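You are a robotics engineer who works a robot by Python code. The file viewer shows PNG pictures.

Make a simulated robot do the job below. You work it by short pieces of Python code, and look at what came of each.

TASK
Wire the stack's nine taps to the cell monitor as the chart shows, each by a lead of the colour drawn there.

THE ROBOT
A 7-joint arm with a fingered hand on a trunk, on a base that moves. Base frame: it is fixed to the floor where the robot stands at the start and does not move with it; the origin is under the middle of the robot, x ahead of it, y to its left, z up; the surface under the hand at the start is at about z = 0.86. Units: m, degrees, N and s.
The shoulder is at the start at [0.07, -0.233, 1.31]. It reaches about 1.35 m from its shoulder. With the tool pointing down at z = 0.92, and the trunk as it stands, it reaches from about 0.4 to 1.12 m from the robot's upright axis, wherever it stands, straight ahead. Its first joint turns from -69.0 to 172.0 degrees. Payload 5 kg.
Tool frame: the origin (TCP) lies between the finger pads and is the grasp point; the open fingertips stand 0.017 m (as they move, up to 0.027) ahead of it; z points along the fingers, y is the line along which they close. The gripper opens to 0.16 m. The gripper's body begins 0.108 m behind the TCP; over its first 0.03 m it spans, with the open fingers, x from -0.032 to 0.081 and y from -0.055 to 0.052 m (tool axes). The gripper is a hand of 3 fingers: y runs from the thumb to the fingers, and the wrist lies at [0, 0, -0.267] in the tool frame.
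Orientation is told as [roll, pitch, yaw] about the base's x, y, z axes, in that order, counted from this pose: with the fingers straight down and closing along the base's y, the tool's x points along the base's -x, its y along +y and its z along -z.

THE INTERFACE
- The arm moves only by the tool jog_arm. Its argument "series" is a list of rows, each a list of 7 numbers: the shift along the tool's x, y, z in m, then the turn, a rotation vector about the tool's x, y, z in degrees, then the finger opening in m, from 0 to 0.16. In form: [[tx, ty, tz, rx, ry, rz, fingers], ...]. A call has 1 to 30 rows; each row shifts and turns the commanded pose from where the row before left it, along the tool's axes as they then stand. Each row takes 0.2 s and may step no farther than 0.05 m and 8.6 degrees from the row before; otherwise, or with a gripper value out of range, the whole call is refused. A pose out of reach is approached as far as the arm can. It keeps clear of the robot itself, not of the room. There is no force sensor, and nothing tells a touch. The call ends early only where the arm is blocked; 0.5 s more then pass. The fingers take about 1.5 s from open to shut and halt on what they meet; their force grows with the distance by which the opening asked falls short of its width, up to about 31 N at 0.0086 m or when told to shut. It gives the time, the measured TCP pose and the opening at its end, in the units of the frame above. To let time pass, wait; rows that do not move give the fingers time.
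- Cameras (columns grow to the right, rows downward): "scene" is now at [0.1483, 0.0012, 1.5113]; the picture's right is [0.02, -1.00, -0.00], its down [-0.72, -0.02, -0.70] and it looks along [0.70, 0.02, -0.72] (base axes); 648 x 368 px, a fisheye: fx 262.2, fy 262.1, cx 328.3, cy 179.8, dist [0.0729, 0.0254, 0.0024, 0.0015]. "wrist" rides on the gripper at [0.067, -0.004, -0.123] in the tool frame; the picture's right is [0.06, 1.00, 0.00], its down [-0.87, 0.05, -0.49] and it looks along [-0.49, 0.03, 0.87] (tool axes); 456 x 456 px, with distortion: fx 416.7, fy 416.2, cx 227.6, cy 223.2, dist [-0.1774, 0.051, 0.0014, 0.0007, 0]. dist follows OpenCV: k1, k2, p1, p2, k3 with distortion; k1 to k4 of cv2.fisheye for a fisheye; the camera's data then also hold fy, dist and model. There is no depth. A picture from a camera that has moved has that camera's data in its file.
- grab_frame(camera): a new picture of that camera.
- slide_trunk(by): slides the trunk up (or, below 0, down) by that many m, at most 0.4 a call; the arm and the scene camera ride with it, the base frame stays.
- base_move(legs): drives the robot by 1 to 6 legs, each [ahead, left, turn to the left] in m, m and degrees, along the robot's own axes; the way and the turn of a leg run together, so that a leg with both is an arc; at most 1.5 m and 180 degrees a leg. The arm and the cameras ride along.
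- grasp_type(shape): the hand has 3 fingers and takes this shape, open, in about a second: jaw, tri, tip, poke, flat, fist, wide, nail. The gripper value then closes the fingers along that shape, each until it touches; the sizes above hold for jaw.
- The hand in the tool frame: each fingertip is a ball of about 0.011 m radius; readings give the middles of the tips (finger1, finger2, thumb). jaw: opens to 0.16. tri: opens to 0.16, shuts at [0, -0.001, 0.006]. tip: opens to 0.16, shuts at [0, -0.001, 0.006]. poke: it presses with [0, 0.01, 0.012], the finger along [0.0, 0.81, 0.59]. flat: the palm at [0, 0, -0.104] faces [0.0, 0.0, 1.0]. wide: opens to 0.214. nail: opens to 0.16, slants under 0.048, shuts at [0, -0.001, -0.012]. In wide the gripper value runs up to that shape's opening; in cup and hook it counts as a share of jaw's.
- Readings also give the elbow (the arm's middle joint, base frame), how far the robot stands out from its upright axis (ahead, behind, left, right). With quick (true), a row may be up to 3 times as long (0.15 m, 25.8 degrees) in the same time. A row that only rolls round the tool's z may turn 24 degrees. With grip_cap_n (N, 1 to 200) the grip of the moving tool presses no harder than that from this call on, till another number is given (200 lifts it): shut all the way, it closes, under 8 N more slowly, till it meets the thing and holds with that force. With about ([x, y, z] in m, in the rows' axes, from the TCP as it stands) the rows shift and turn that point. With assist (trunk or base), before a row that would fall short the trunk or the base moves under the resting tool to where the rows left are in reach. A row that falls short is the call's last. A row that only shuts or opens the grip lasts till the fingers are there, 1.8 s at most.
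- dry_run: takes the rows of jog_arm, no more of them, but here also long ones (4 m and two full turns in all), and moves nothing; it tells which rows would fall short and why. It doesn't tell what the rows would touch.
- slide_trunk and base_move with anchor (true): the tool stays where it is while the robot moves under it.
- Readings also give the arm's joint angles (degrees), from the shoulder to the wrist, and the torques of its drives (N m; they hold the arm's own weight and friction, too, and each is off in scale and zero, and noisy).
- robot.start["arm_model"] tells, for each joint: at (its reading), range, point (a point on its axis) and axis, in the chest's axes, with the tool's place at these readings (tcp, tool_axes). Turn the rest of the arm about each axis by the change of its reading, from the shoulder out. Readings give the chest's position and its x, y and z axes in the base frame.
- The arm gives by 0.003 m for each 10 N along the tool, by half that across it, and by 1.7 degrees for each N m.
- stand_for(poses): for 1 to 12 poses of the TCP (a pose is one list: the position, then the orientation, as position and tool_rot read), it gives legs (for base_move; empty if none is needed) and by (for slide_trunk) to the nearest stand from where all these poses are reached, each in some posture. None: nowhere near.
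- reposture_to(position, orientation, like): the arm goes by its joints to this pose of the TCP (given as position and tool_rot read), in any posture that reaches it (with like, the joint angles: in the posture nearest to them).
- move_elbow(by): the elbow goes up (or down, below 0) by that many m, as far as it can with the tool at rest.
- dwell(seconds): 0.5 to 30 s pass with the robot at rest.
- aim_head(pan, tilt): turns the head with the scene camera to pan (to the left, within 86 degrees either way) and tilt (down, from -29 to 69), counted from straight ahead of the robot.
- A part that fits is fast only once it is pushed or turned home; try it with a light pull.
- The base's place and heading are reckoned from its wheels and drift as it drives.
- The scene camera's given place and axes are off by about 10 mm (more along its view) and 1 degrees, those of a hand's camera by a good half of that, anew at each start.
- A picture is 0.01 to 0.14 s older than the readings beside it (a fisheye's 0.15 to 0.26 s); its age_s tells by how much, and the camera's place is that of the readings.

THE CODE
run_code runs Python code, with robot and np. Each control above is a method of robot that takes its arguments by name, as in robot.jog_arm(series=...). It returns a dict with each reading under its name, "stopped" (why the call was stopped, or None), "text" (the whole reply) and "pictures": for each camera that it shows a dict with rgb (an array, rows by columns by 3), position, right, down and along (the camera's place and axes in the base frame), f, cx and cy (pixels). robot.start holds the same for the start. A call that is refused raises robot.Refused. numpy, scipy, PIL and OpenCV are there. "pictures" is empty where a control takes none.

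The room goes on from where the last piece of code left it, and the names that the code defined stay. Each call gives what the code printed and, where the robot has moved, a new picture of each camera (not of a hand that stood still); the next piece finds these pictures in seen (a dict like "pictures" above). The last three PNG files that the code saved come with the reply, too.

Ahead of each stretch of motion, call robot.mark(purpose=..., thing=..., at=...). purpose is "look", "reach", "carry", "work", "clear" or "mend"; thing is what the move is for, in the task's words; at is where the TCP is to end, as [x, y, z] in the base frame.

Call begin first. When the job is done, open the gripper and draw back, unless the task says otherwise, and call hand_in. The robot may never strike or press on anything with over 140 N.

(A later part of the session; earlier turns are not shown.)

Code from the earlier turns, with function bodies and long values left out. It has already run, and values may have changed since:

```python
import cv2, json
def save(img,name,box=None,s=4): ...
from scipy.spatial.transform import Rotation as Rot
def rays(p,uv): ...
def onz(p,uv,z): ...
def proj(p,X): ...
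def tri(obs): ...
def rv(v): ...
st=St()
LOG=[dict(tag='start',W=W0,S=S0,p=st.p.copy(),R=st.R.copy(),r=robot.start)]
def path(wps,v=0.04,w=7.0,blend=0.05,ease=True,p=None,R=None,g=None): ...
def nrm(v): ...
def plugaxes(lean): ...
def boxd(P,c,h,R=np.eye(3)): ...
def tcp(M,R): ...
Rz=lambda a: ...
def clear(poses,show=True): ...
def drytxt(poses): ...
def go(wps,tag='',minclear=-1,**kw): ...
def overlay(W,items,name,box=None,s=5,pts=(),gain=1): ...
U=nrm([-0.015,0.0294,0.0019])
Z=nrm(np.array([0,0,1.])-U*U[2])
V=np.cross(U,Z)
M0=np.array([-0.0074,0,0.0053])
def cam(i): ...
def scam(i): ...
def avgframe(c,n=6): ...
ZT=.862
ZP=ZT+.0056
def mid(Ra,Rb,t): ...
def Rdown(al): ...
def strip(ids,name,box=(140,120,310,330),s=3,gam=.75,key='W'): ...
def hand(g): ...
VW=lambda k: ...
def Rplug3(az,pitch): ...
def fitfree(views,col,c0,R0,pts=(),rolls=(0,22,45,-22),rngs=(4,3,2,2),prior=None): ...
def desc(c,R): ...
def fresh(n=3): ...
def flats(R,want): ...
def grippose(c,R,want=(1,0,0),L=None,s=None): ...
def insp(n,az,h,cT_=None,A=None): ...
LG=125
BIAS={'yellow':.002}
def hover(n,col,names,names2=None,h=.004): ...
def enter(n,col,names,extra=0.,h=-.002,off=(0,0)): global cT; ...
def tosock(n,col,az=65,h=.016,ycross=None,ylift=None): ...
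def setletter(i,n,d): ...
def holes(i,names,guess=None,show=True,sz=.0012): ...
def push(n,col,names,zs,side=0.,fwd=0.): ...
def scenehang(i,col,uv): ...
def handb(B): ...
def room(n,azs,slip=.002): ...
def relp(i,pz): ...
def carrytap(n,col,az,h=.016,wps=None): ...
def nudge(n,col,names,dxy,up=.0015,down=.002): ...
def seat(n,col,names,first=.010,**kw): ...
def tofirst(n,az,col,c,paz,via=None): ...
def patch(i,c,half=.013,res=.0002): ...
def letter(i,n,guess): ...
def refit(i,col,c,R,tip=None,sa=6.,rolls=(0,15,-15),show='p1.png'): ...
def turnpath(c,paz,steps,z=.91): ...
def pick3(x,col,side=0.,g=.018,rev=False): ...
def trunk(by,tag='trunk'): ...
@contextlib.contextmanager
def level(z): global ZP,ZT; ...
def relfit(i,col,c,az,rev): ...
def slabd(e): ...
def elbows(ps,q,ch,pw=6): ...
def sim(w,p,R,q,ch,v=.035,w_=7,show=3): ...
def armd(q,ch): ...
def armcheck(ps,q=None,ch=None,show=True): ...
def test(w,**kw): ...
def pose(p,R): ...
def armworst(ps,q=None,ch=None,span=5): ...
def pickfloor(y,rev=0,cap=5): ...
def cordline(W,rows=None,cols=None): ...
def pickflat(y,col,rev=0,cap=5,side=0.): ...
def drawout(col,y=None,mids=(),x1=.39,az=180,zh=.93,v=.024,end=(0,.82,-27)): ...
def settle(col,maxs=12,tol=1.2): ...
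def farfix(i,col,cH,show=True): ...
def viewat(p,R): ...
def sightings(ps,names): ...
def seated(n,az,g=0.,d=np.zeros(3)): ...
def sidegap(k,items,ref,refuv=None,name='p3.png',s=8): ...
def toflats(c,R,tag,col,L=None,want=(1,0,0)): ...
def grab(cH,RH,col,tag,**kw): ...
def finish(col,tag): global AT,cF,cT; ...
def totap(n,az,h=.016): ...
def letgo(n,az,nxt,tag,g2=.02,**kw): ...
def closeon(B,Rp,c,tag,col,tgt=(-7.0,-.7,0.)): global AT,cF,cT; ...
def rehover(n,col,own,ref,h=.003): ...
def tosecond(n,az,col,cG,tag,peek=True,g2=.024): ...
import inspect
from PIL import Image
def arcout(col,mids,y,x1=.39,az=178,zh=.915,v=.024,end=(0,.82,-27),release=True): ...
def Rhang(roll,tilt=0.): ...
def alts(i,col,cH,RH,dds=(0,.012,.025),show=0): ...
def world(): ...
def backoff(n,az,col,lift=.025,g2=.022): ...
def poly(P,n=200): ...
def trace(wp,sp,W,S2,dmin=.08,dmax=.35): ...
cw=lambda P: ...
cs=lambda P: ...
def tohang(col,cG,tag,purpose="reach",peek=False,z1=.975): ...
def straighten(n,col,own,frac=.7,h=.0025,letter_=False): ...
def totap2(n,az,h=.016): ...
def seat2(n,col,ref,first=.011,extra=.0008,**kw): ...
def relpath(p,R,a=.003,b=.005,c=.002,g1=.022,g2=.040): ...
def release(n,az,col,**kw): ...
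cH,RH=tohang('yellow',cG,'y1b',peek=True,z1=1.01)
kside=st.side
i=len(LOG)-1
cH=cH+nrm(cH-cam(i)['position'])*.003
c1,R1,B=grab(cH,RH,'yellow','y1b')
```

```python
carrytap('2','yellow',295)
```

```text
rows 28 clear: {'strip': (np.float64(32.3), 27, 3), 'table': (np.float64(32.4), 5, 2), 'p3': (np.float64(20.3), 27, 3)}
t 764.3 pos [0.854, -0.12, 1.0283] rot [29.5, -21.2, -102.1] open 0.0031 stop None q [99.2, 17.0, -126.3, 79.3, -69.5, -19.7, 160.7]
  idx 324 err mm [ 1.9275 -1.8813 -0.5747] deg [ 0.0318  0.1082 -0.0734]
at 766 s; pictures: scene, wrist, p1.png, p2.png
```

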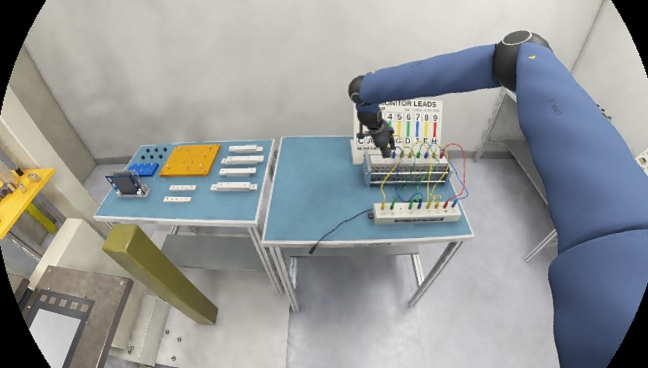

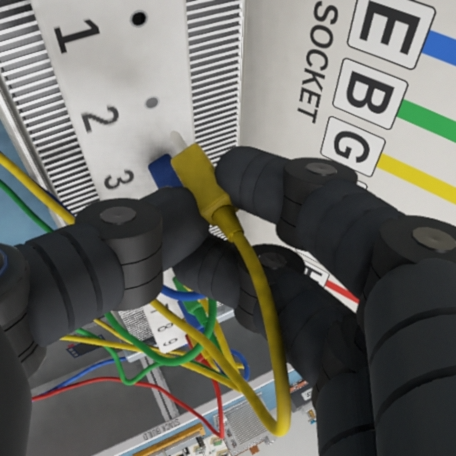

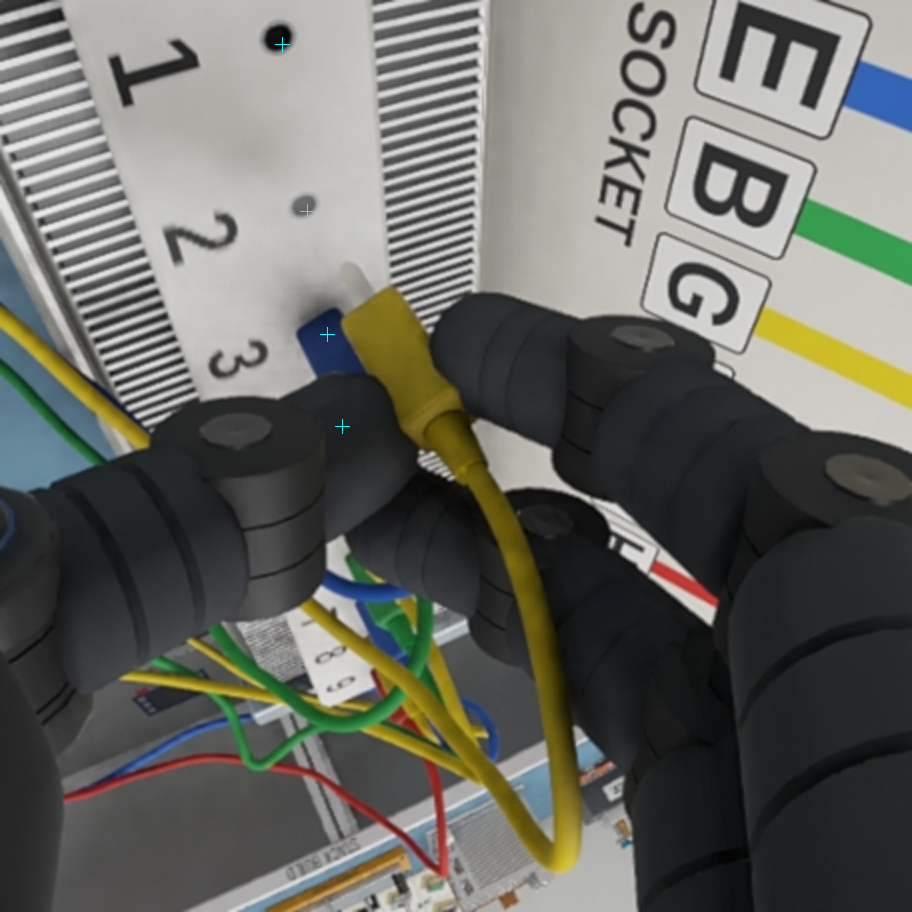

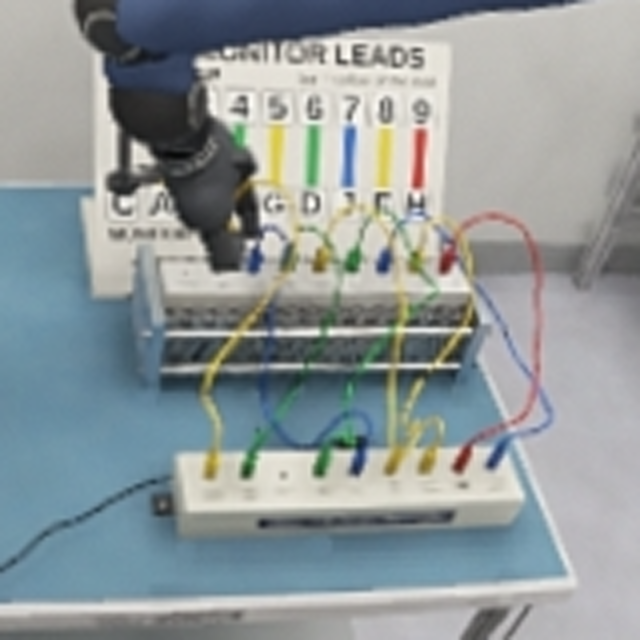

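```python
hover('2','yellow','12')
```

```text
1 [138.6  18.5] area 152 contrast 179
   2 [151.5 102.5] area 102 contrast 95
  offset mm [-0.47  1.17 -0.4 ] res [[-0.0, -0.1], [0.0, 0.2]]
in hand 0.19 [58] [11.7 -0.5  6.7] axis [ 0.337 -0.446  0.829] turn [-1.3 -2.   0.1] tip [ 21.3 -13.2  30.2] balls [[-4.8, 12.1, 2.8], [-4.0, -15.6, 2.7]]
tip-hole mm [ 2.  -2.2 17.2] tilt deg [ 0.8 -1.7]
rows 3 clear: {'stack': (np.float64(29.1), 2, 3), 'strip': (np.float64(19.1), 2, 3), 'p4': (np.float64(36.7), 2, 2), 'p3': (np.float64(10.0), 2, 2)}
t 767.5 pos [0.8539, -0.1164, 1.0137] rot [28.4, -19.8, -101.7] open 0.0031 stop None q [96.7, 18.6, -122.1, 78.5, -70.7, -21.4, 158.6]
  idx 325 err mm [ 3.264   0.6729 -1.8542] deg [-0.0636 -0.0069 -0.057 ]
   1 [156.6  43.6] area 157 contrast 176
   2 [168.6 128.5] area 110 contrast 115
  offset mm [ 0.08  1.61 -0.2 ] res [[0.1, -0.1], [-0.2, 0.1]]
in hand 0.24 [68] [11.4 -0.6  7.9] axis [ 0.336 -0.447  0.829] turn [ 0.5  0.  -0.1] tip [ 20.9 -13.3  31.4] balls [[-5.7, 12.1, 1.9], [-4.9, -15.6, 2.0]]
tip-hole mm [0.7 0.2 2.7] tilt deg [-0.  -0.1]
at 769 s; pictures: scene, wrist, p1.png
```

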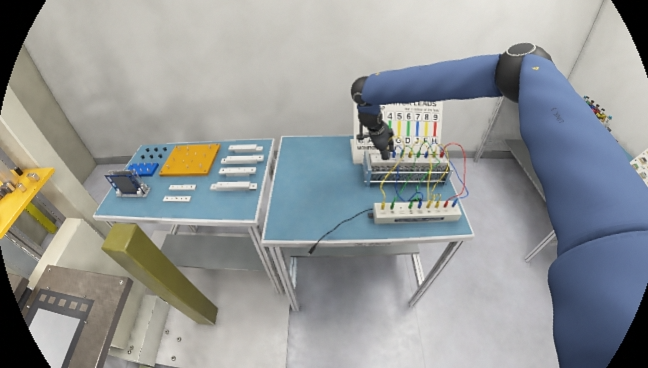

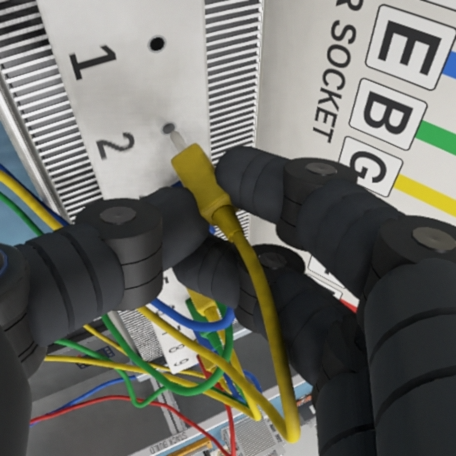

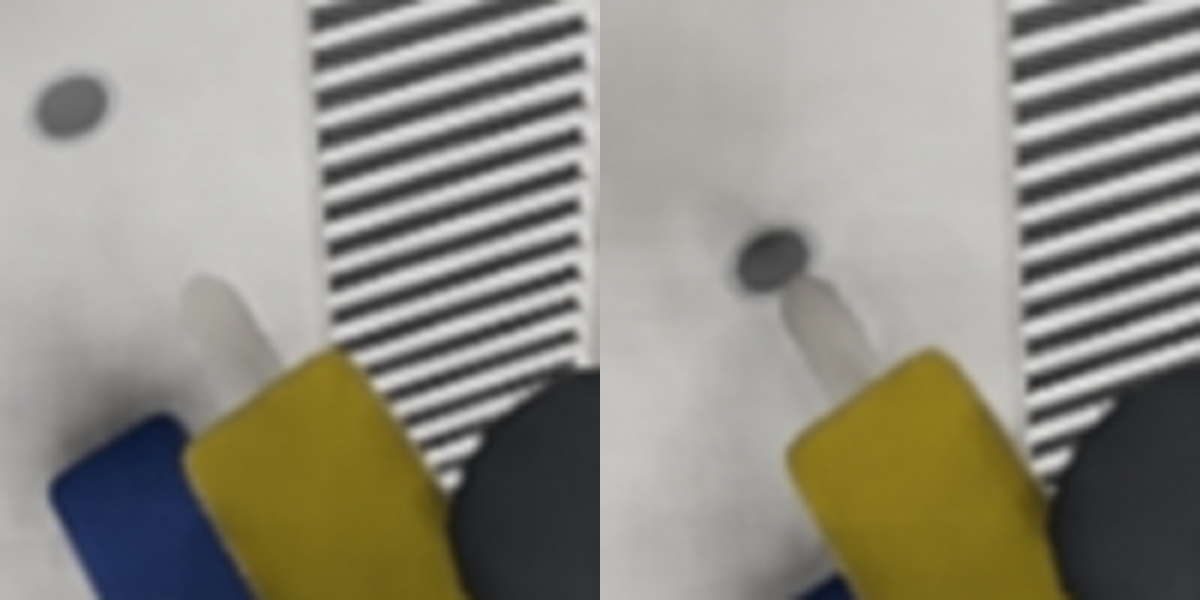

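```python
enter('2','yellow','1')
```

```text
tip-hole mm [0.7 0.2 2.7] tilt deg [-0.  -0.1]
move [-0.7 -0.2 -4.7]
t 772.4 pos [0.8534, -0.1191, 1.0098] rot [28.4, -19.8, -101.8] open 0.0031 stop None q [96.4, 18.6, -122.2, 78.3, -70.5, -21.6, 158.5]
  idx 326 err mm [ 3.4722 -1.8194 -1.0435] deg [-0.0636 -0.0068 -0.157 ]
   1 [162.8  47.9] area 163 contrast 195
  offset mm [-0.19  1.17 -0.  ] res [[0.0, 0.0]]
in hand 0.16 [69] [11.2 -0.5  8.2] axis [ 0.359 -0.454  0.816] turn [-0.1  1.5  0.3] tip [ 21.4 -13.4  31.3] balls [[-5.9, 12.1, 1.4], [-5.2, -15.6, 1.6]]
[[0.015, 0.0124, 0.0065], [-0.0143, -0.0001, 0.0008], [-0.0007, -0.01, 0.0018]] [63.23, 3.71, 7.05, -5.32, 0.1, -1.06, 0.38]
at 774 s; pictures: scene, wrist, p1.png
```

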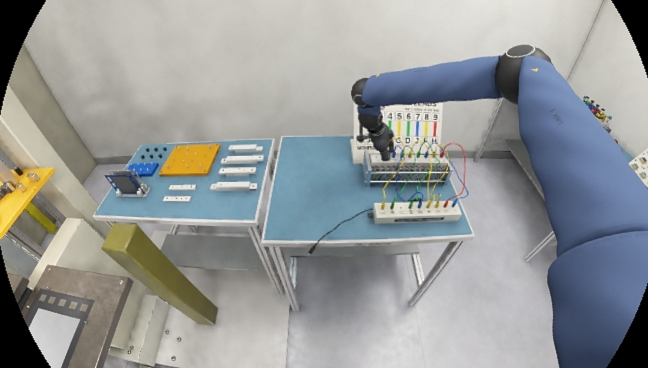

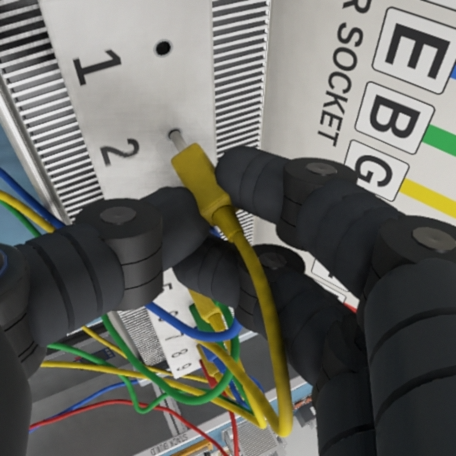

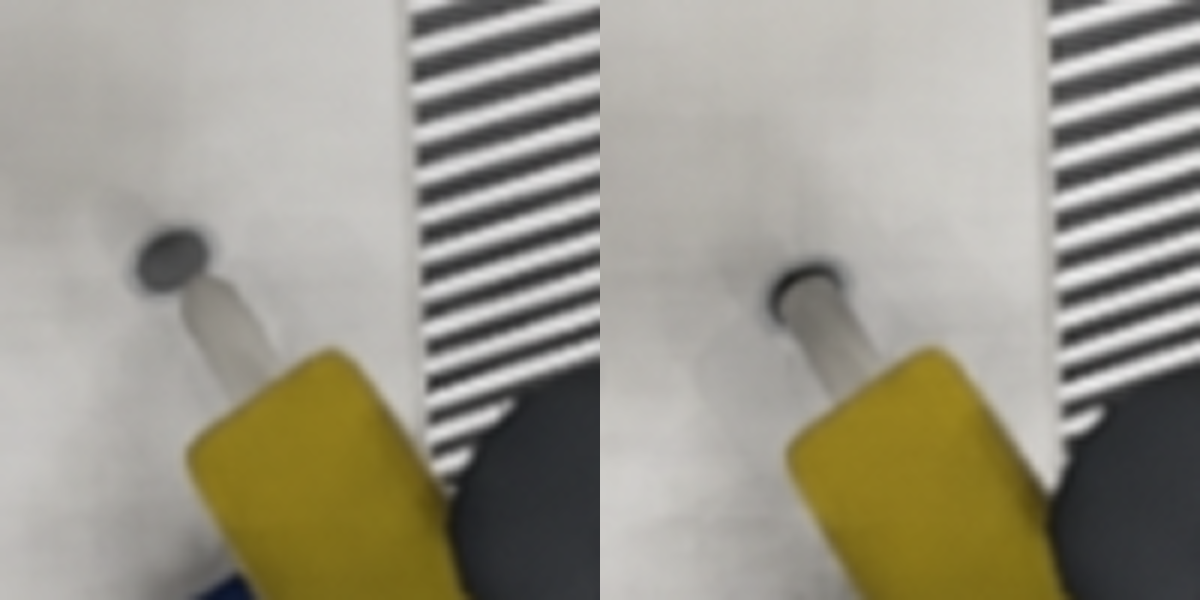

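```python
g=seat2('2','yellow','1');print(g)
```

```text
t 777.3 pos [0.8516, -0.1172, 1.0017] rot [28.6, -19.7, -101.7] open 0.0033 stop None q [95.6, 18.6, -122.1, 78.0, -70.0, -22.2, 158.5]
  idx 327 err mm [1.6722 0.0806 1.8565] deg [-0.0037 -0.2115  0.0105]
[[0.015, 0.0124, 0.0065], [-0.0143, -0.0001, 0.0008], [-0.0003, -0.0088, 0.0014]] [56.68, 4.11, 7.29, -3.88, 0.68, -0.28, 0.34]
gap mm 5.9 tilt [-0.7  0.3] lat [0.2 0.3] 0.13 [37] 16
t 778.1 pos [0.8512, -0.1172, 0.9931] rot [28.9, -19.7, -101.9] open 0.0043 stop None q [94.8, 18.5, -122.1, 77.4, -69.3, -22.8, 158.2]
  idx 328 err mm [1.2722 0.0806 8.7222] deg [-0.0617 -0.488  -0.0883]
[[0.0152, 0.0149, 0.0072], [-0.0143, 0.0011, 0.0017], [0.0005, -0.0072, 0.0014]] [44.97, 2.74, 3.6, -2.57, 2.35, 1.07, 0.14]
gap mm 0.5 tilt [0.9 0.3] lat [-0.  1.] 0.14 [34] 15
lag 0.008285453697413625
t 779.0 pos [0.8522, -0.1176, 0.9952] rot [28.2, -19.8, -101.5] open 0.004 stop None q [95.0, 18.6, -121.8, 77.6, -69.9, -22.4, 157.9]
  idx 329 err mm [ 2.2722 -0.3194  0.6   ] deg [-0.0258  0.1774  0.0754]
[62.52, 4.25, 6.92, -8.2, 0.67, -2.2, 0.34]
gap mm 0.3 tilt [ 0.6 -0.2] lat [0.1 0.5] 0.11 [38] 15
0.00028598242446585233
at 779 s; pictures: scene, wrist, p2.png, p1.png
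```

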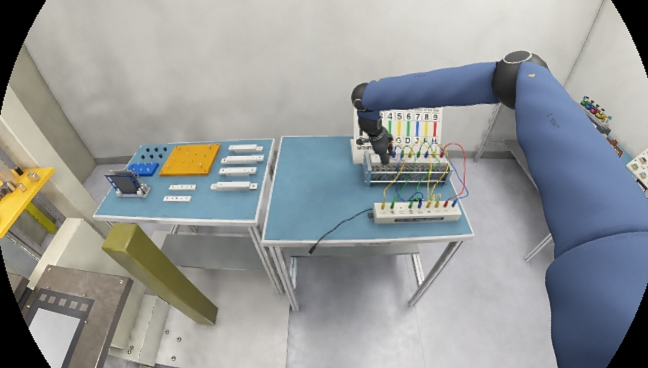

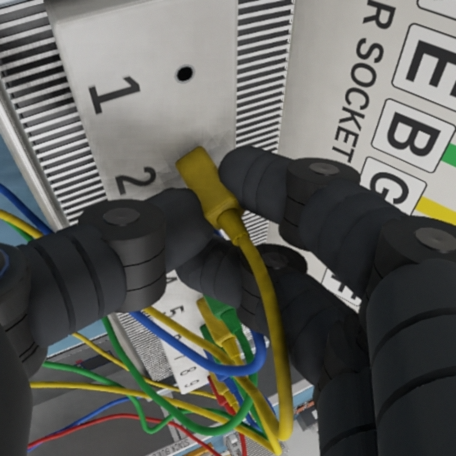

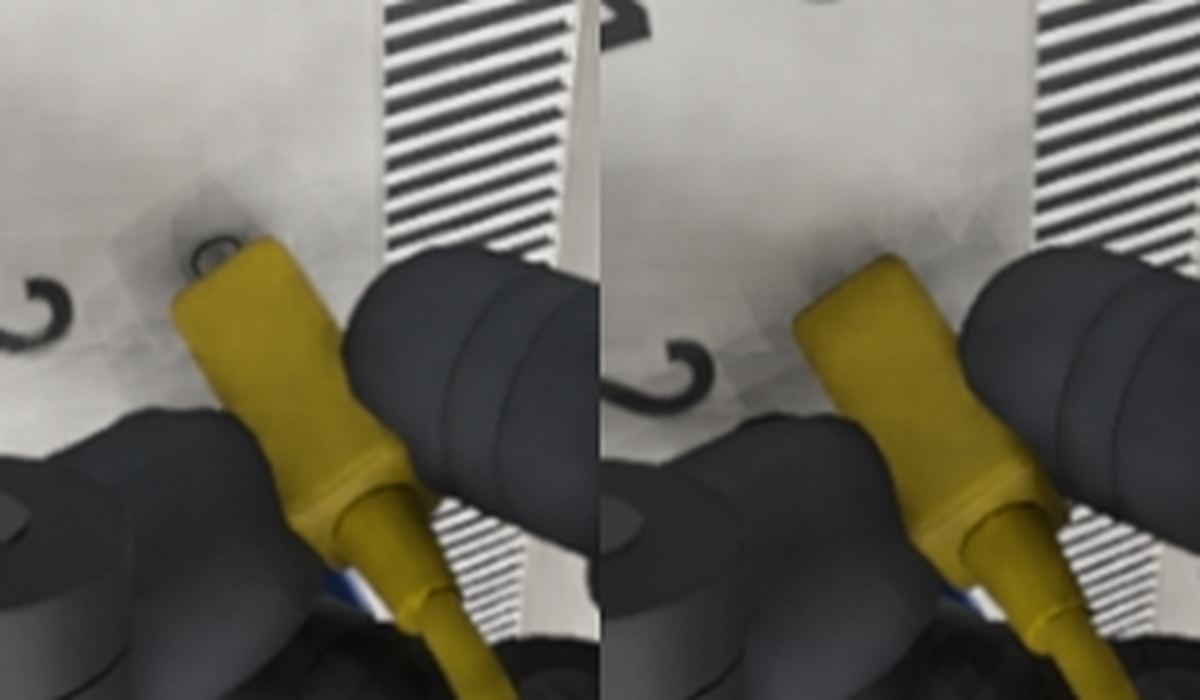

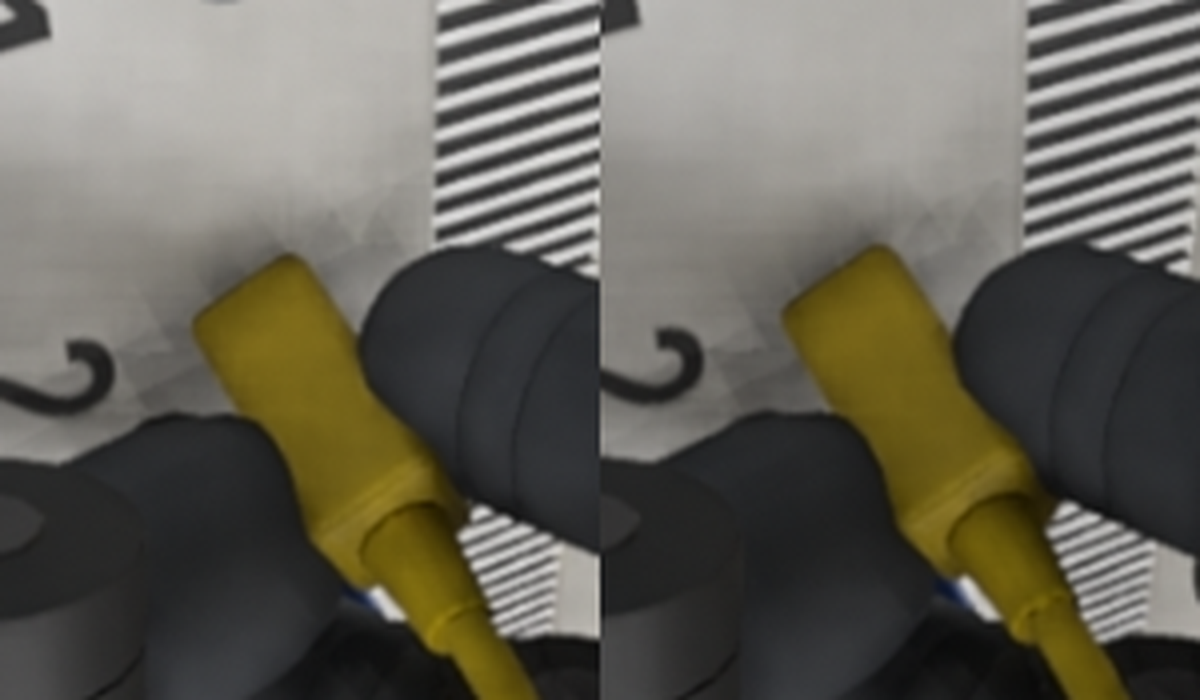

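```python
S=dict(scam(len(LOG)-1));S['rgb']=np.clip(avgframe('scene',12),0,255).astype(np.uint8)
save(S['rgb'],'p1.png',(295,225,335,265),20);save(cam(319)['rgb'],'p2.png',(360,50,420,110),13)
save(S['rgb'],'p3.png',(295,180,435,265),8)
```

```text
at 779 s; pictures: p1.png, p2.png, p3.png
```

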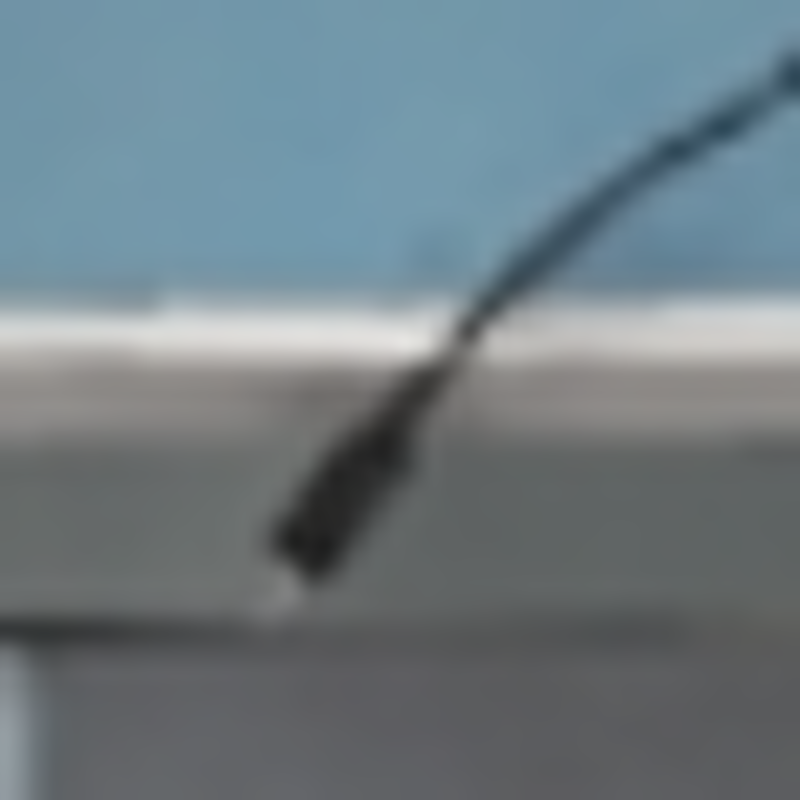

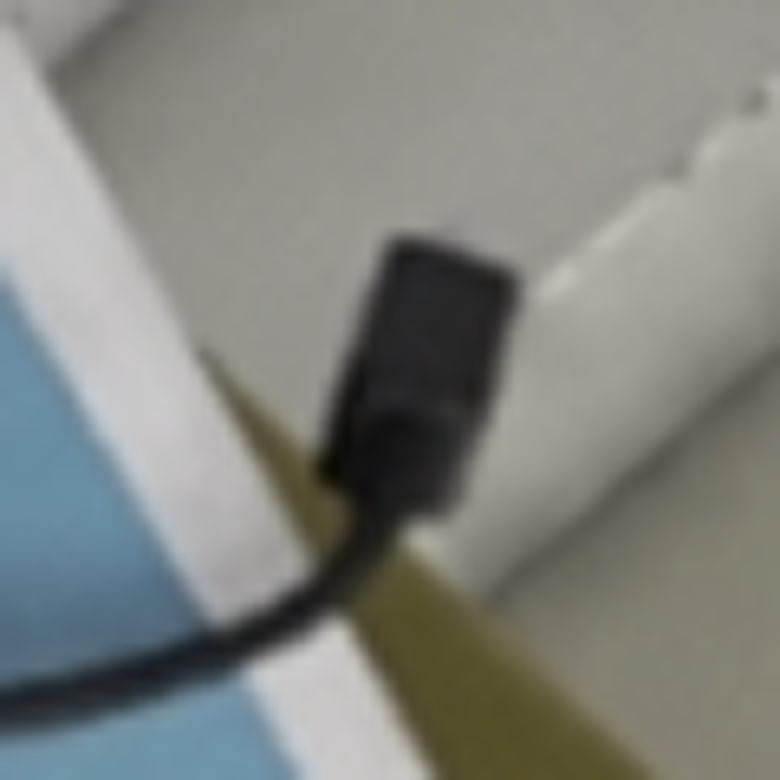

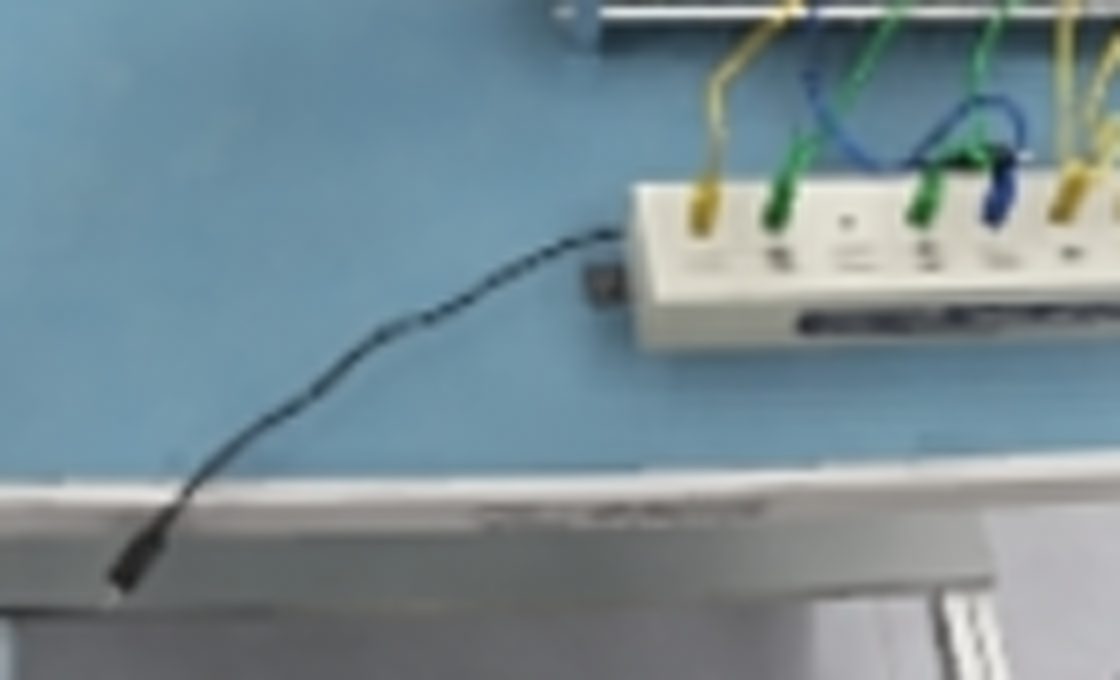

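```python
W9=cam(319);cw=lambda x,y:(360+x/13-.5,50+y/13-.5);cs=lambda x,y:(295+x/20-.5,225+y/20-.5)
Pe,e1=tri([(W9,cw(330,595)),(S,cs(452,355))]);Pr,e2=tri([(W9,cw(398,455)),(S,cs(388,445))]);Pf,e3=tri([(W9,cw(440,310)),(S,cs(303,560))])
print(Pe,e1);print(Pr,e2);print(Pf,e3);a=nrm(Pf-Pr);print(np.linalg.norm(Pf-Pr),a,np.degrees(np.arctan2(a[1],a[0])),np.degrees(np.arcsin(-a[2])))
print(onz(W9,np.array([cw(330,595),cw(215,655)]),ZT+.002),onz(S,np.array([cs(452,355),cs(480,310)]),ZT+.002))
print('far plug',onz(S,np.array([[295+985/8,180+157/8]]),ZP))
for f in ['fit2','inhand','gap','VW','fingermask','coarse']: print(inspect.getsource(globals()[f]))
print(BIAS)
```

```text
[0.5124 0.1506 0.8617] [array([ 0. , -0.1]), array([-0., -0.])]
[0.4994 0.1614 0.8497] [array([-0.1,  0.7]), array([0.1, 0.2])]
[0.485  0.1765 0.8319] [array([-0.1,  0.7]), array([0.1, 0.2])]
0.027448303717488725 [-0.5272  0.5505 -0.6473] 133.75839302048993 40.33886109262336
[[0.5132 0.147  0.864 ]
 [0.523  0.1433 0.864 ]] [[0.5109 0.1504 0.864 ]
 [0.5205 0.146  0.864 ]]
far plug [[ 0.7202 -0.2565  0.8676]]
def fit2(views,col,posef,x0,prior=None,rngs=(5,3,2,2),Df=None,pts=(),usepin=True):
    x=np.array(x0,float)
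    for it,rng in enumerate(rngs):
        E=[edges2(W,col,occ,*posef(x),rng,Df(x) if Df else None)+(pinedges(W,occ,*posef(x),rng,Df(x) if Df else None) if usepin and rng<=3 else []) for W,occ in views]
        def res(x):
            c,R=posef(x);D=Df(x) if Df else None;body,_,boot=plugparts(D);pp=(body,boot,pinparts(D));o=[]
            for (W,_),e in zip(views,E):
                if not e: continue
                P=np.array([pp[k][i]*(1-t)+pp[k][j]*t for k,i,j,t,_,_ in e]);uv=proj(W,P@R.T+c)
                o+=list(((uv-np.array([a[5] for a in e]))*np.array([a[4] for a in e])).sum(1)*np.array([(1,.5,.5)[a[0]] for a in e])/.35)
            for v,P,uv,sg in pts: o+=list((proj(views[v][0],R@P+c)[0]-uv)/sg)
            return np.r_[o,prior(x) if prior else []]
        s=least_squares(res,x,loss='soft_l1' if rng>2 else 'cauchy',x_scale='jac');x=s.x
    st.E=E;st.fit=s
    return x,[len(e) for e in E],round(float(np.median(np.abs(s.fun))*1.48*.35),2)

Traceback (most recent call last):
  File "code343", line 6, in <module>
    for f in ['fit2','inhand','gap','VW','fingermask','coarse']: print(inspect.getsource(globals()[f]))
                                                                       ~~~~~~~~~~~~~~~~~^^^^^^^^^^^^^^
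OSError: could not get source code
at 779 s; pictures: none, as the robot has not moved
```

```python
def ridge(W,pts,hw=4):
    g=cv2.GaussianBlur(W['rgb'].astype(np.float32).mean(2),(0,0),.5);P=poly(pts,max(int(np.linalg.norm(np.diff(np.array(pts,float),axis=0),axis=1).sum()/2),5));T=np.gradient(P,axis=0);T/=np.linalg.norm(T,axis=1)[:,None];N=T[:,::-1]*[1,-1];s=np.arange(-hw,hw+.01,.25);o=[]
    for p,n in zip(P,N):
        q=(p+s[:,None]*n).astype(np.float32);v=cv2.remap(g,q[None,:,0],q[None,:,1],cv2.INTER_CUBIC)[0];w=np.clip((v.max()*.35+v.min()*.65)-v,0,None);o.append(p+n*(w*s).sum()/w.sum())
    return np.array(o)
c3=lambda P:[(295+x/8-.5,180+y/8-.5) for x,y in P]
sp=ridge(S,c3([(190,490),(215,462),(250,435),(310,393),(350,358),(385,332),(430,315),(480,290),(520,265),(570,243),(610,233)]),2.5)
wp=ridge(W9,[(377,100),(362,103.5),(345,105.5),(325,107),(305,111),(285,114),(270,112.5),(255,109.5),(235,108.5),(215,109.5),(195,109.5),(180,109)],4)
from scipy.ndimage import gaussian_filter1d
sp=gaussian_filter1d(sp,1,axis=0,mode='nearest');spp=poly(sp,1500)
CB=[]
for u in wp[::5]:
    ds=np.arange(.15,.5,.0003);P=W9['position']+rays(W9,u[None])[0]*ds[:,None];P=P[(P[:,2]>.85)&(P[:,2]<.9)];q=proj(S,P);e=np.linalg.norm(q[:,None]-spp[None],axis=2).min(1);j=e.argmin();print(u.round(1),P[j].round(4),e[j].round(2));CB.append(P[j])
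```

```text
[376.9  99.4] [0.5222 0.1433 0.8642] 0.0
[367.1 102.4] [0.5323 0.1336 0.8659] 0.01
[357.2 104.3] [0.5413 0.1258 0.8656] 0.02
[347.1 105. ] [0.5491 0.1201 0.8627] 0.01
[337.  105.4] [0.5569 0.113  0.8606] 0.02
[326.9 106.6] [0.5653 0.0997 0.8638] 0.02
[316.9 108.7] [0.5735 0.0902 0.8654] 0.01
[307.  110.8] [0.5814 0.0831 0.8655] 0.01
[297.  112.4] [0.5888 0.0775 0.864 ] 0.01
[286.9 113.5] [0.5959 0.0719 0.8622] 0.01
[276.9 113.6] [0.6024 0.068  0.8582] 0.01
[266.8 111.9] [0.6081 0.0672 0.8501] 0.09
[257.4 107.6] [0.6112 0.0546 0.8501] 1.34
[246.9 107.8] [0.6163 0.0361 0.8593] 1.08
[236.7 107.8] [0.6229 0.0359 0.852 ] 0.8
[226.6 108.1] [0.6289 0.0302 0.85  ] 0.54
[216.4 108.6] [0.6346 0.0228 0.8501] 0.34
[206.3 109.6] [0.6404 0.016  0.8501] 0.16
[196.2 109.7] [0.6455 0.0086 0.8501] 0.25
[186.1 109.3] [0.6501 0.0011 0.8501] 0.42
at 779 s; pictures: none, as the robot has not moved
```

```python
cK=(Pr+Pf)/2;aK=nrm(Pf-Pr);l=nrm(np.cross([0,0,1.],aK));R0k=np.array([aK,l,np.cross(aK,l)]).T
out=fitfree([VW(319),VW(314)],'black',cK,R0k,rolls=(0,22,45,-22),rngs=(3,2,2),prior=lambda c_,R_:np.r_[(c_-cK)/.002,(R_[:,0]-aK)/.08])
ims=[]
for a in out: print(a[1:3],desc(a[3],a[4]));ims.append(overlay(W9,[(a[3],a[4])],None,(372,58,412,102),7,gain=1.5))
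Image.fromarray(np.concatenate(ims,1)).save('p1.png')
print(M0,U,V,Z,plugaxes(LG).round(2))
```

```text
(0.1, [15, 14]) c [0.4904 0.1725 0.8374] droop 41.0 az 134.8 left [-0.67 -0.74 -0.06]
(0.11, [15, 14]) c [0.4904 0.1725 0.8374] droop 41.0 az 134.8 left [-0.67 -0.74 -0.06]
(0.16, [14, 14]) c [0.4905 0.1719 0.8377] droop 40.9 az 134.4 left [-0.66 -0.74 -0.08]
(0.38, [17, 14]) c [0.4913 0.1681 0.8395] droop 36.4 az 136.8 left [-0.67  0.08  0.74]
[0.0078 0.0003 0.0053] [0.4596 0.8872 0.04  ] [-0.8879  0.46    0.    ] [-0.0184 -0.0355  0.9992] [[ 0.49  0.46 -0.74]
 [-0.29  0.89  0.36]
 [ 0.82  0.04  0.57]]
at 779 s; pictures: p1.png
```

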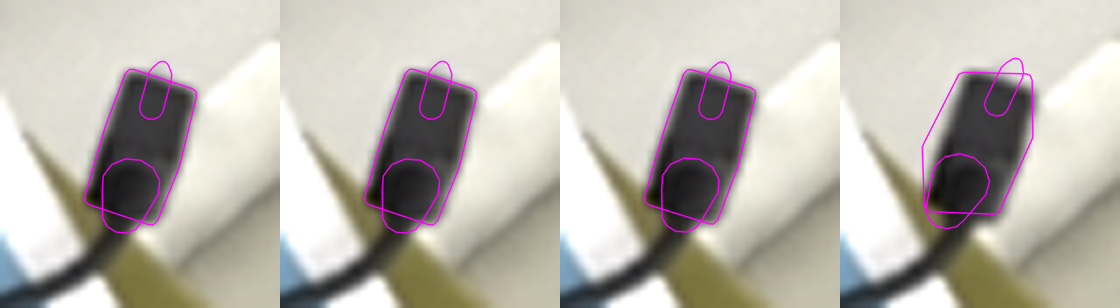

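```python
cK,RK=out[0][3],out[0][4];aK=RK[:,0]
def kpose(c,roll,tilt):
    Rp=Rz(-roll)@Rhang(0,tilt);Rh=Rp@plugaxes(LG).T;return tcp(c,Rh),Rh,Rp
for roll in (0,10,20,30):
    o=[]
    for tilt in (25,35,45,55):
        p,Rh,Rp=kpose(cK+[-.003,-.003,0],roll,tilt);o.append([round(float(clear([(p,Rh,g)],False)['table'][0])*1e3,1) for g in (.032,.012)])
    print(roll,o,Rh[:,2].round(2))
```

```text
0 [[-7.0, -8.0], [-2.6, -3.4], [2.6, 1.5], [5.7, 5.8]] [1.   0.04 0.  ]
10 [[-7.0, -8.4], [-3.7, -3.9], [0.0, 0.9], [1.0, 2.7]] [ 0.99 -0.13  0.  ]
20 [[-7.0, -8.3], [-5.4, -4.1], [-4.4, -0.6], [-3.5, -0.4]] [ 0.95 -0.3   0.  ]
30 [[-10.7, -7.8], [-9.4, -4.0], [-8.6, -3.4], [-7.7, -3.2]] [ 0.89 -0.46  0.  ]
at 779 s; pictures: none, as the robot has not moved
```

```python
letgo('2',295,None,'2rel',g2=.02);k=len(LOG)-1
pK,RhK,RpK=kpose(cK+[-.003,-.003,0],12,48);pre=pK-RhK[:,2]*.032
robot.mark(purpose="reach",thing="the black lead's plug at the front edge",at=list(pK))
p=st.p;Rv=Rdown(175)
w=[((p[0]-.07,p[1]+.08,1.075),mid(st.R,Rv,.25),.024),((.56,.13,1.03),mid(Rv,RhK,.12),.032),((.44,.17,.93),mid(Rv,RhK,.6),.032),((.425,.175,.86),RhK,.032),(pre,RhK,.032)]
r=go(w,'kpre',v=.037,w=7,blend=.03,minclear=.01);i=fresh()
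strip([k],'p2.png',box=(60,60,340,340),s=2,gam=1);overlay(cam(i),[(cK,RK)],'p1.png',None,2);save(LOG[i]['S']['rgb'],'p3.png',(340,120,490,250),5)
```

```text
t 781.1 pos [0.8372, -0.0846, 1.0383] rot [28.4, -19.9, -101.6] open 0.02 stop None q [97.7, 17.4, -120.1, 81.1, -74.5, -21.4, 162.1]
  idx 330 err mm [ 4.7048 -0.4932 -0.6401] deg [-0.1615  0.0132  0.043 ]
rows 26 clear: {'table': (np.float64(30.4), 25, 1)}
Traceback (most recent call last):
  File "code347", line 6, in <module>
    r=go(w,'kpre',v=.037,w=7,blend=.03,minclear=.01);i=fresh()
  File "code12", line 26, in go
    if 'every row' not in t: raise Exception(t)
                             ^^^^^^^^^^^^^^^^^^
Exception: would fall short: row 20, 21, 22, 23, 24, 25 (row 20: joint 5, 7 at its end (1 is at the shoulder); short by 0.019 m and 7.0 degrees; another posture of the arm reaches the last pose; with assist the robot looks for a place from which the rows are in reach)
at 781 s; pictures: scene, wrist
```

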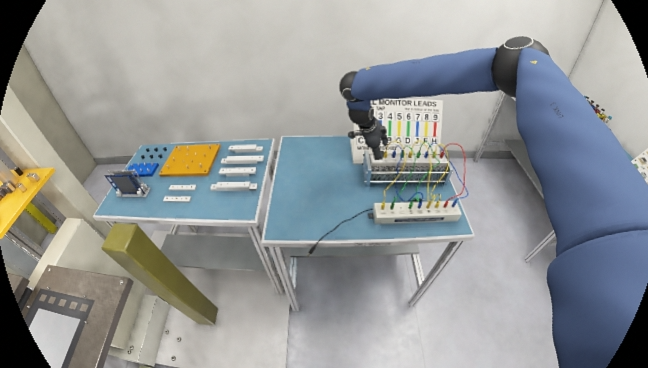

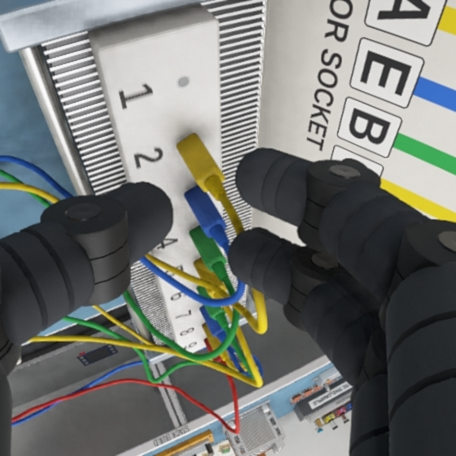

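```python
import time
Wd=world();tb=Wd['table'];lg=Wd['legL']
def clr(p,R,gs=(.03,.01)):
    o=9
    for g in gs:
        H=hand(g);P=H[:,:3]@R.T+p
        o=min(o,(boxd(P,*tb)-H[:,3]).min(),(boxd(P,*lg)-H[:,3]).min())
    return o
cands=[];cP=cK+[-.003,-.003,0]
Tm=np.array([U,V,Z]).T
for ph in range(0,360,15):
  for ps_ in (-25,-12,0,12,25):
    u=RK@rv([ph,0,0])@rv([0,0,ps_])@np.array([0,1.,0]);v0=nrm(np.cross([0,0,-1.],u));z0=np.cross(u,v0)
    for le in range(-105,106,15):
        v=np.cos(np.radians(le))*v0+np.sin(np.radians(le))*z0;R=np.array([u,v,np.cross(u,v)]).T@Tm.T;p=tcp(cP,R);c_=clr(p,R)
        if c_>-.001: cands.append((c_,ph,ps_,le,p,R))
print(len(cands))
Rref=Rdown(150)
for c in sorted(cands,key=lambda c:Rot.from_matrix(Rref.T@c[5]).magnitude())[:25]:
    print(round(c[0]*1e3,1),c[1:4],'z',c[5][:,2].round(2),'x',c[5][:,0].round(2),'U',(c[5]@U).round(2),round(np.degrees(Rot.from_matrix(Rref.T@c[5]).magnitude())))
```

```text
121
-0.7 (150, -25, -75) z [ 0.97 -0.   -0.25] x [-0.21  0.57 -0.8 ] U [0.07 0.99 0.11] 75
-1.0 (135, -25, -75) z [ 0.94  0.22 -0.24] x [-0.33  0.62 -0.72] U [-0.12  0.96  0.24] 76
-0.6 (150, -12, -75) z [ 0.97 -0.1  -0.24] x [-0.09  0.72 -0.69] U [0.21 0.94 0.28] 79
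-0.5 (135, -12, -75) z [ 0.96  0.15 -0.22] x [-0.25  0.78 -0.58] U [-0.    0.91  0.42] 79
1.5 (135, 0, -75) z [ 0.98  0.05 -0.19] x [-0.13  0.89 -0.44] U [0.11 0.81 0.57] 84
-0.7 (165, -25, -90) z [ 0.98 -0.2  -0.  ] x [ 0.08  0.41 -0.91] U [ 0.24  0.97 -0.05] 90
-0.1 (120, 12, -75) z [ 0.97  0.23 -0.12] x [-0.24  0.96 -0.14] U [0.  0.6 0.8] 90
4.0 (150, -25, -90) z [ 1.   -0.03  0.  ] x [ 0.02  0.55 -0.83] U [0.07 0.99 0.11] 90
3.3 (135, -25, -90) z [0.99 0.17 0.01] x [-0.1   0.65 -0.75] U [-0.12  0.96  0.24] 91
2.4 (120, -12, -90) z [0.96 0.29 0.02] x [-0.24  0.83 -0.51] U [-0.22  0.82  0.53] 92
0.4 (135, 12, -75) z [ 0.98 -0.1  -0.16] x [ 0.05  0.96 -0.29] U [0.22 0.68 0.7 ] 92
5.9 (135, -12, -90) z [1.   0.04 0.02] x [-0.02  0.79 -0.61] U [-0.    0.91  0.42] 93
0.8 (150, -12, -90) z [ 0.98 -0.18  0.01] x [ 0.13  0.68 -0.72] U [0.21 0.94 0.28] 93
4.3 (120, 0, -90) z [0.98 0.18 0.03] x [-0.16  0.93 -0.34] U [-0.11  0.72  0.68] 95
3.6 (135, 0, -90) z [ 0.99 -0.1   0.02] x [ 0.1   0.88 -0.46] U [0.11 0.81 0.57] 97
6.1 (120, 12, -90) z [1.   0.02 0.03] x [-0.01  0.99 -0.16] U [0.  0.6 0.8] 102
3.4 (120, 25, -75) z [ 1.   -0.03 -0.08] x [0.03 1.   0.03] U [0.13 0.43 0.89] 103
0.2 (105, 0, -105) z [0.93 0.32 0.2 ] x [-0.27  0.93 -0.24] U [-0.32  0.59  0.74] 104
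2.0 (105, 25, -90) z [0.97 0.23 0.04] x [-0.23  0.96  0.16] U [-0.07  0.31  0.95] 104
-0.9 (135, 25, -75) z [ 0.94 -0.33 -0.12] x [ 0.31  0.94 -0.15] U [0.33 0.51 0.8 ] 104
1.7 (135, 12, -90) z [ 0.96 -0.28  0.03] x [ 0.27  0.91 -0.32] U [0.22 0.68 0.7 ] 105
0.6 (165, -25, -105) z [ 0.95 -0.18  0.26] x [ 0.31  0.35 -0.88] U [ 0.24  0.97 -0.05] 105
1.9 (135, -25, -105) z [0.96 0.1  0.26] x [ 0.13  0.68 -0.73] U [-0.12  0.96  0.24] 105
4.8 (150, -25, -105) z [ 0.96 -0.06  0.26] x [ 0.25  0.53 -0.81] U [0.07 0.99 0.11] 105
1.0 (120, -12, -105) z [0.96 0.15 0.24] x [-0.01  0.87 -0.49] U [-0.22  0.82  0.53] 105
at 781 s; pictures: none, as the robot has not moved
```

```python
def via_to(pf_,Rf,sign=None):
    p=st.p;pre=pf_-Rf[:,2]*.032
    azf=np.degrees(np.arctan2(Rf[1,1],Rf[0,1]))+90   # tool x azimuth of a fingers-down pose with the same closing line
    az0=np.degrees(np.arctan2(st.R[1,0],st.R[0,0]));da=(azf-az0)%360
    if sign==-1: da-=360
    Ra,Rb,Rc_=Rdown(az0+da*.25),Rdown(az0+da*.62),Rdown(az0+da)
    return [((p[0]-.07,p[1]+.07,1.08),mid(st.R,Ra,.7),.024),((.62,.10,1.06),Rb,.03),((.48,.16,.99),mid(Rc_,Rf,.3),.03),(pre+[-.015,0,.03],mid(Rc_,Rf,.9),.03),(pre,Rf,.03),(pf_,Rf,.03)]
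res=[]
for c in sorted(cands,key=lambda c:c[5][2,2])[:14]:
    ps=path(via_to(c[4],c[5]),v=.045,w=8.3,blend=.03)
    try: t=drytxt(ps)
    except Exception as e: t=str(e)
    print(round(c[0]*1e3,1),c[1:4],'z',c[5][:,2].round(2),'x',c[5][:,0].round(2),'U',(c[5]@U).round(2),len(ps),t[:130])
```

```text
2.3 (300, 25, 0) z [-0.1   0.28 -0.95] x [ 0.98 -0.11 -0.14] U [ 0.32 -0.88 -0.34] 38 every row is in reach
1.7 (315, 25, 15) z [ 0.23  0.23 -0.95] x [ 0.91 -0.39  0.13] U [ 0.12 -0.96 -0.24] 36 every row is in reach
2.5 (300, 25, 15) z [ 0.14  0.36 -0.92] x [ 0.98 -0.19  0.08] U [ 0.32 -0.88 -0.34] 38 every row is in reach
1.9 (300, 12, 0) z [-0.13  0.48 -0.87] x [ 0.96 -0.16 -0.23] U [ 0.22 -0.82 -0.53] 37 every row is in reach
2.5 (315, 25, 30) z [ 0.47  0.23 -0.85] x [ 0.82 -0.46  0.33] U [ 0.12 -0.96 -0.24] 37 every row is in reach
4.3 (300, 12, 15) z [ 0.13  0.53 -0.84] x [ 0.96 -0.29 -0.03] U [ 0.22 -0.82 -0.53] 37 every row is in reach
2.5 (300, 25, 30) z [ 0.38  0.41 -0.83] x [ 0.92 -0.29  0.28] U [ 0.32 -0.88 -0.34] 38 every row is in reach
-0.7 (315, 12, 30) z [ 0.5   0.33 -0.8 ] x [ 0.76 -0.61  0.22] U [ 0.   -0.91 -0.42] 36 every row is in reach
-0.2 (300, 0, 0) z [-0.1   0.64 -0.76] x [ 0.93 -0.21 -0.3 ] U [ 0.11 -0.72 -0.68] 37 every row is in reach
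4.3 (300, 12, 30) z [ 0.37  0.54 -0.76] x [ 0.9  -0.42  0.15] U [ 0.22 -0.82 -0.53] 38 every row is in reach
1.7 (300, 0, 15) z [ 0.16  0.66 -0.73] x [ 0.92 -0.37 -0.13] U [ 0.11 -0.72 -0.68] 37 every row is in reach
0.5 (285, 12, 30) z [ 0.17  0.67 -0.72] x [ 0.98 -0.14  0.1 ] U [ 0.43 -0.69 -0.59] 40 every row is in reach
3.3 (315, 25, 45) z [ 0.68  0.22 -0.7 ] x [ 0.69 -0.52  0.51] U [ 0.12 -0.96 -0.24] 38 every row is in reach
2.4 (300, 25, 45) z [ 0.59  0.43 -0.68] x [ 0.8  -0.4   0.45] U [ 0.32 -0.88 -0.34] 39 every row is in reach
at 781 s; pictures: scene, wrist
```

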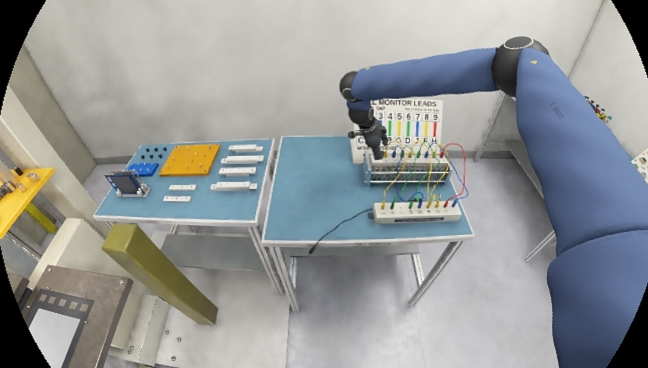

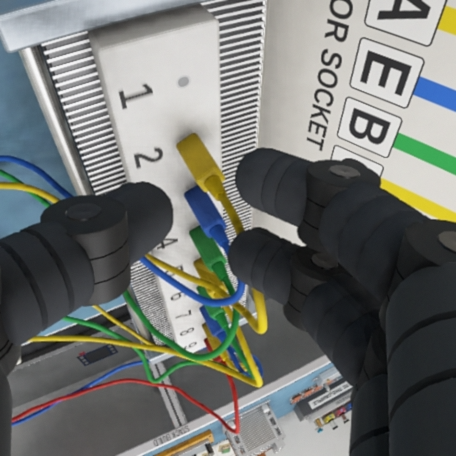

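```python
U2=U*[-1,1,1];Z2=Z*[-1,1,1];V2=np.cross(Z2,U2);M2=M0*[-1,1,1];Tm2=np.array([U2,V2,Z2]).T
c2s=[]
for ph in range(0,360,15):
  for ps_ in (-25,-18,-12,0,12,18,25):
    u=RK@rv([ph,0,0])@rv([0,0,ps_])@np.array([0,1.,0]);v0=nrm(np.cross([0,0,-1.],u));z0=np.cross(u,v0)
    for le in range(-75,76,15):
        v=np.cos(np.radians(le))*v0+np.sin(np.radians(le))*z0;R=np.array([u,v,np.cross(u,v)]).T@Tm2.T;p=cP-R@M2;c_=clr(p,R)
        if c_>-.002: c2s.append((c_,ph,ps_,le,p,R))
Rref=Rplug3(180,-20)
for c in sorted(c2s,key=lambda c:Rot.from_matrix(Rref.T@c[5]).magnitude())[:25]:
    print(round(c[0]*1e3,1),c[1:4],'z',c[5][:,2].round(2),'x',c[5][:,0].round(2),'U',(c[5]@U2).round(2),round(np.degrees(Rot.from_matrix(Rref.T@c[5]).magnitude())))
```

```text
-0.3 (165, -12, -15) z [ 0.29  0.03 -0.96] x [-0.95 -0.06 -0.3 ] U [0.39 0.91 0.11] 5
0.8 (165, -18, -15) z [ 0.27 -0.01 -0.96] x [-0.95 -0.15 -0.26] U [0.33 0.94 0.04] 10
-0.7 (165, -12, -30) z [ 0.51 -0.08 -0.86] x [-0.86 -0.07 -0.51] U [0.39 0.91 0.11] 12
0.8 (165, -18, -30) z [ 0.5  -0.1  -0.86] x [-0.86 -0.17 -0.48] U [0.33 0.94 0.04] 15
2.3 (165, -25, -15) z [ 0.25 -0.07 -0.97] x [-0.94 -0.25 -0.22] U [ 0.24  0.97 -0.05] 16
2.9 (150, -12, -15) z [ 0.32  0.25 -0.92] x [-0.91 -0.18 -0.37] U [0.21 0.94 0.28] 18
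-0.4 (165, -12, 0) z [ 0.06  0.14 -0.99] x [-1.   -0.06 -0.07] U [0.39 0.91 0.11] 18
2.9 (150, -12, -30) z [ 0.55  0.17 -0.82] x [-0.81 -0.14 -0.57] U [0.21 0.94 0.28] 19
4.0 (150, -18, -15) z [ 0.29  0.19 -0.94] x [-0.9  -0.27 -0.34] U [0.15 0.97 0.2 ] 19
0.9 (150, 0, -15) z [ 0.4   0.32 -0.86] x [-0.91  0.02 -0.42] U [0.33 0.84 0.43] 20
2.2 (165, -25, -30) z [ 0.48 -0.13 -0.87] x [-0.85 -0.28 -0.44] U [ 0.24  0.97 -0.05] 20
-0.2 (180, -25, -15) z [ 0.17 -0.27 -0.95] x [-0.98 -0.13 -0.14] U [ 0.38  0.9  -0.23] 20
0.8 (165, -18, 0) z [ 0.02  0.07 -1.  ] x [-0.99 -0.14 -0.03] U [0.33 0.94 0.04] 20
3.9 (150, -18, -30) z [ 0.53  0.14 -0.84] x [-0.8  -0.24 -0.54] U [0.15 0.97 0.2 ] 21
0.8 (150, 0, -30) z [ 0.61  0.2  -0.77] x [-0.79  0.07 -0.61] U [0.33 0.84 0.43] 22
3.3 (150, -25, -15) z [ 0.27  0.13 -0.96] x [-0.88 -0.37 -0.3 ] U [0.07 0.99 0.11] 23
-0.2 (180, -25, -30) z [ 0.4  -0.34 -0.85] x [-0.92 -0.21 -0.34] U [ 0.38  0.9  -0.23] 24
2.2 (165, -25, 0) z [-0.   -0.01 -1.  ] x [-0.97 -0.23  0.  ] U [ 0.24  0.97 -0.05] 24
3.9 (150, -25, -30) z [ 0.51  0.1  -0.86] x [-0.79 -0.35 -0.51] U [0.07 0.99 0.11] 24
2.9 (150, -12, 0) z [ 0.07  0.31 -0.95] x [-0.96 -0.23 -0.15] U [0.21 0.94 0.28] 27
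-1.4 (165, -12, -45) z [ 0.69 -0.17 -0.7 ] x [-0.72 -0.11 -0.69] U [0.39 0.91 0.11] 27
-1.4 (150, 12, -15) z [ 0.51  0.35 -0.78] x [-0.86  0.23 -0.46] U [0.43 0.71 0.55] 27
0.9 (150, 0, 0) z [ 0.17  0.43 -0.89] x [-0.98 -0.06 -0.21] U [0.33 0.84 0.43] 27
1.8 (150, -18, 0) z [ 0.04  0.24 -0.97] x [-0.94 -0.31 -0.11] U [0.15 0.97 0.2 ] 28
0.6 (165, -18, -45) z [ 0.69 -0.17 -0.7 ] x [-0.72 -0.21 -0.66] U [0.33 0.94 0.04] 28
at 781 s; pictures: none, as the robot has not moved
```

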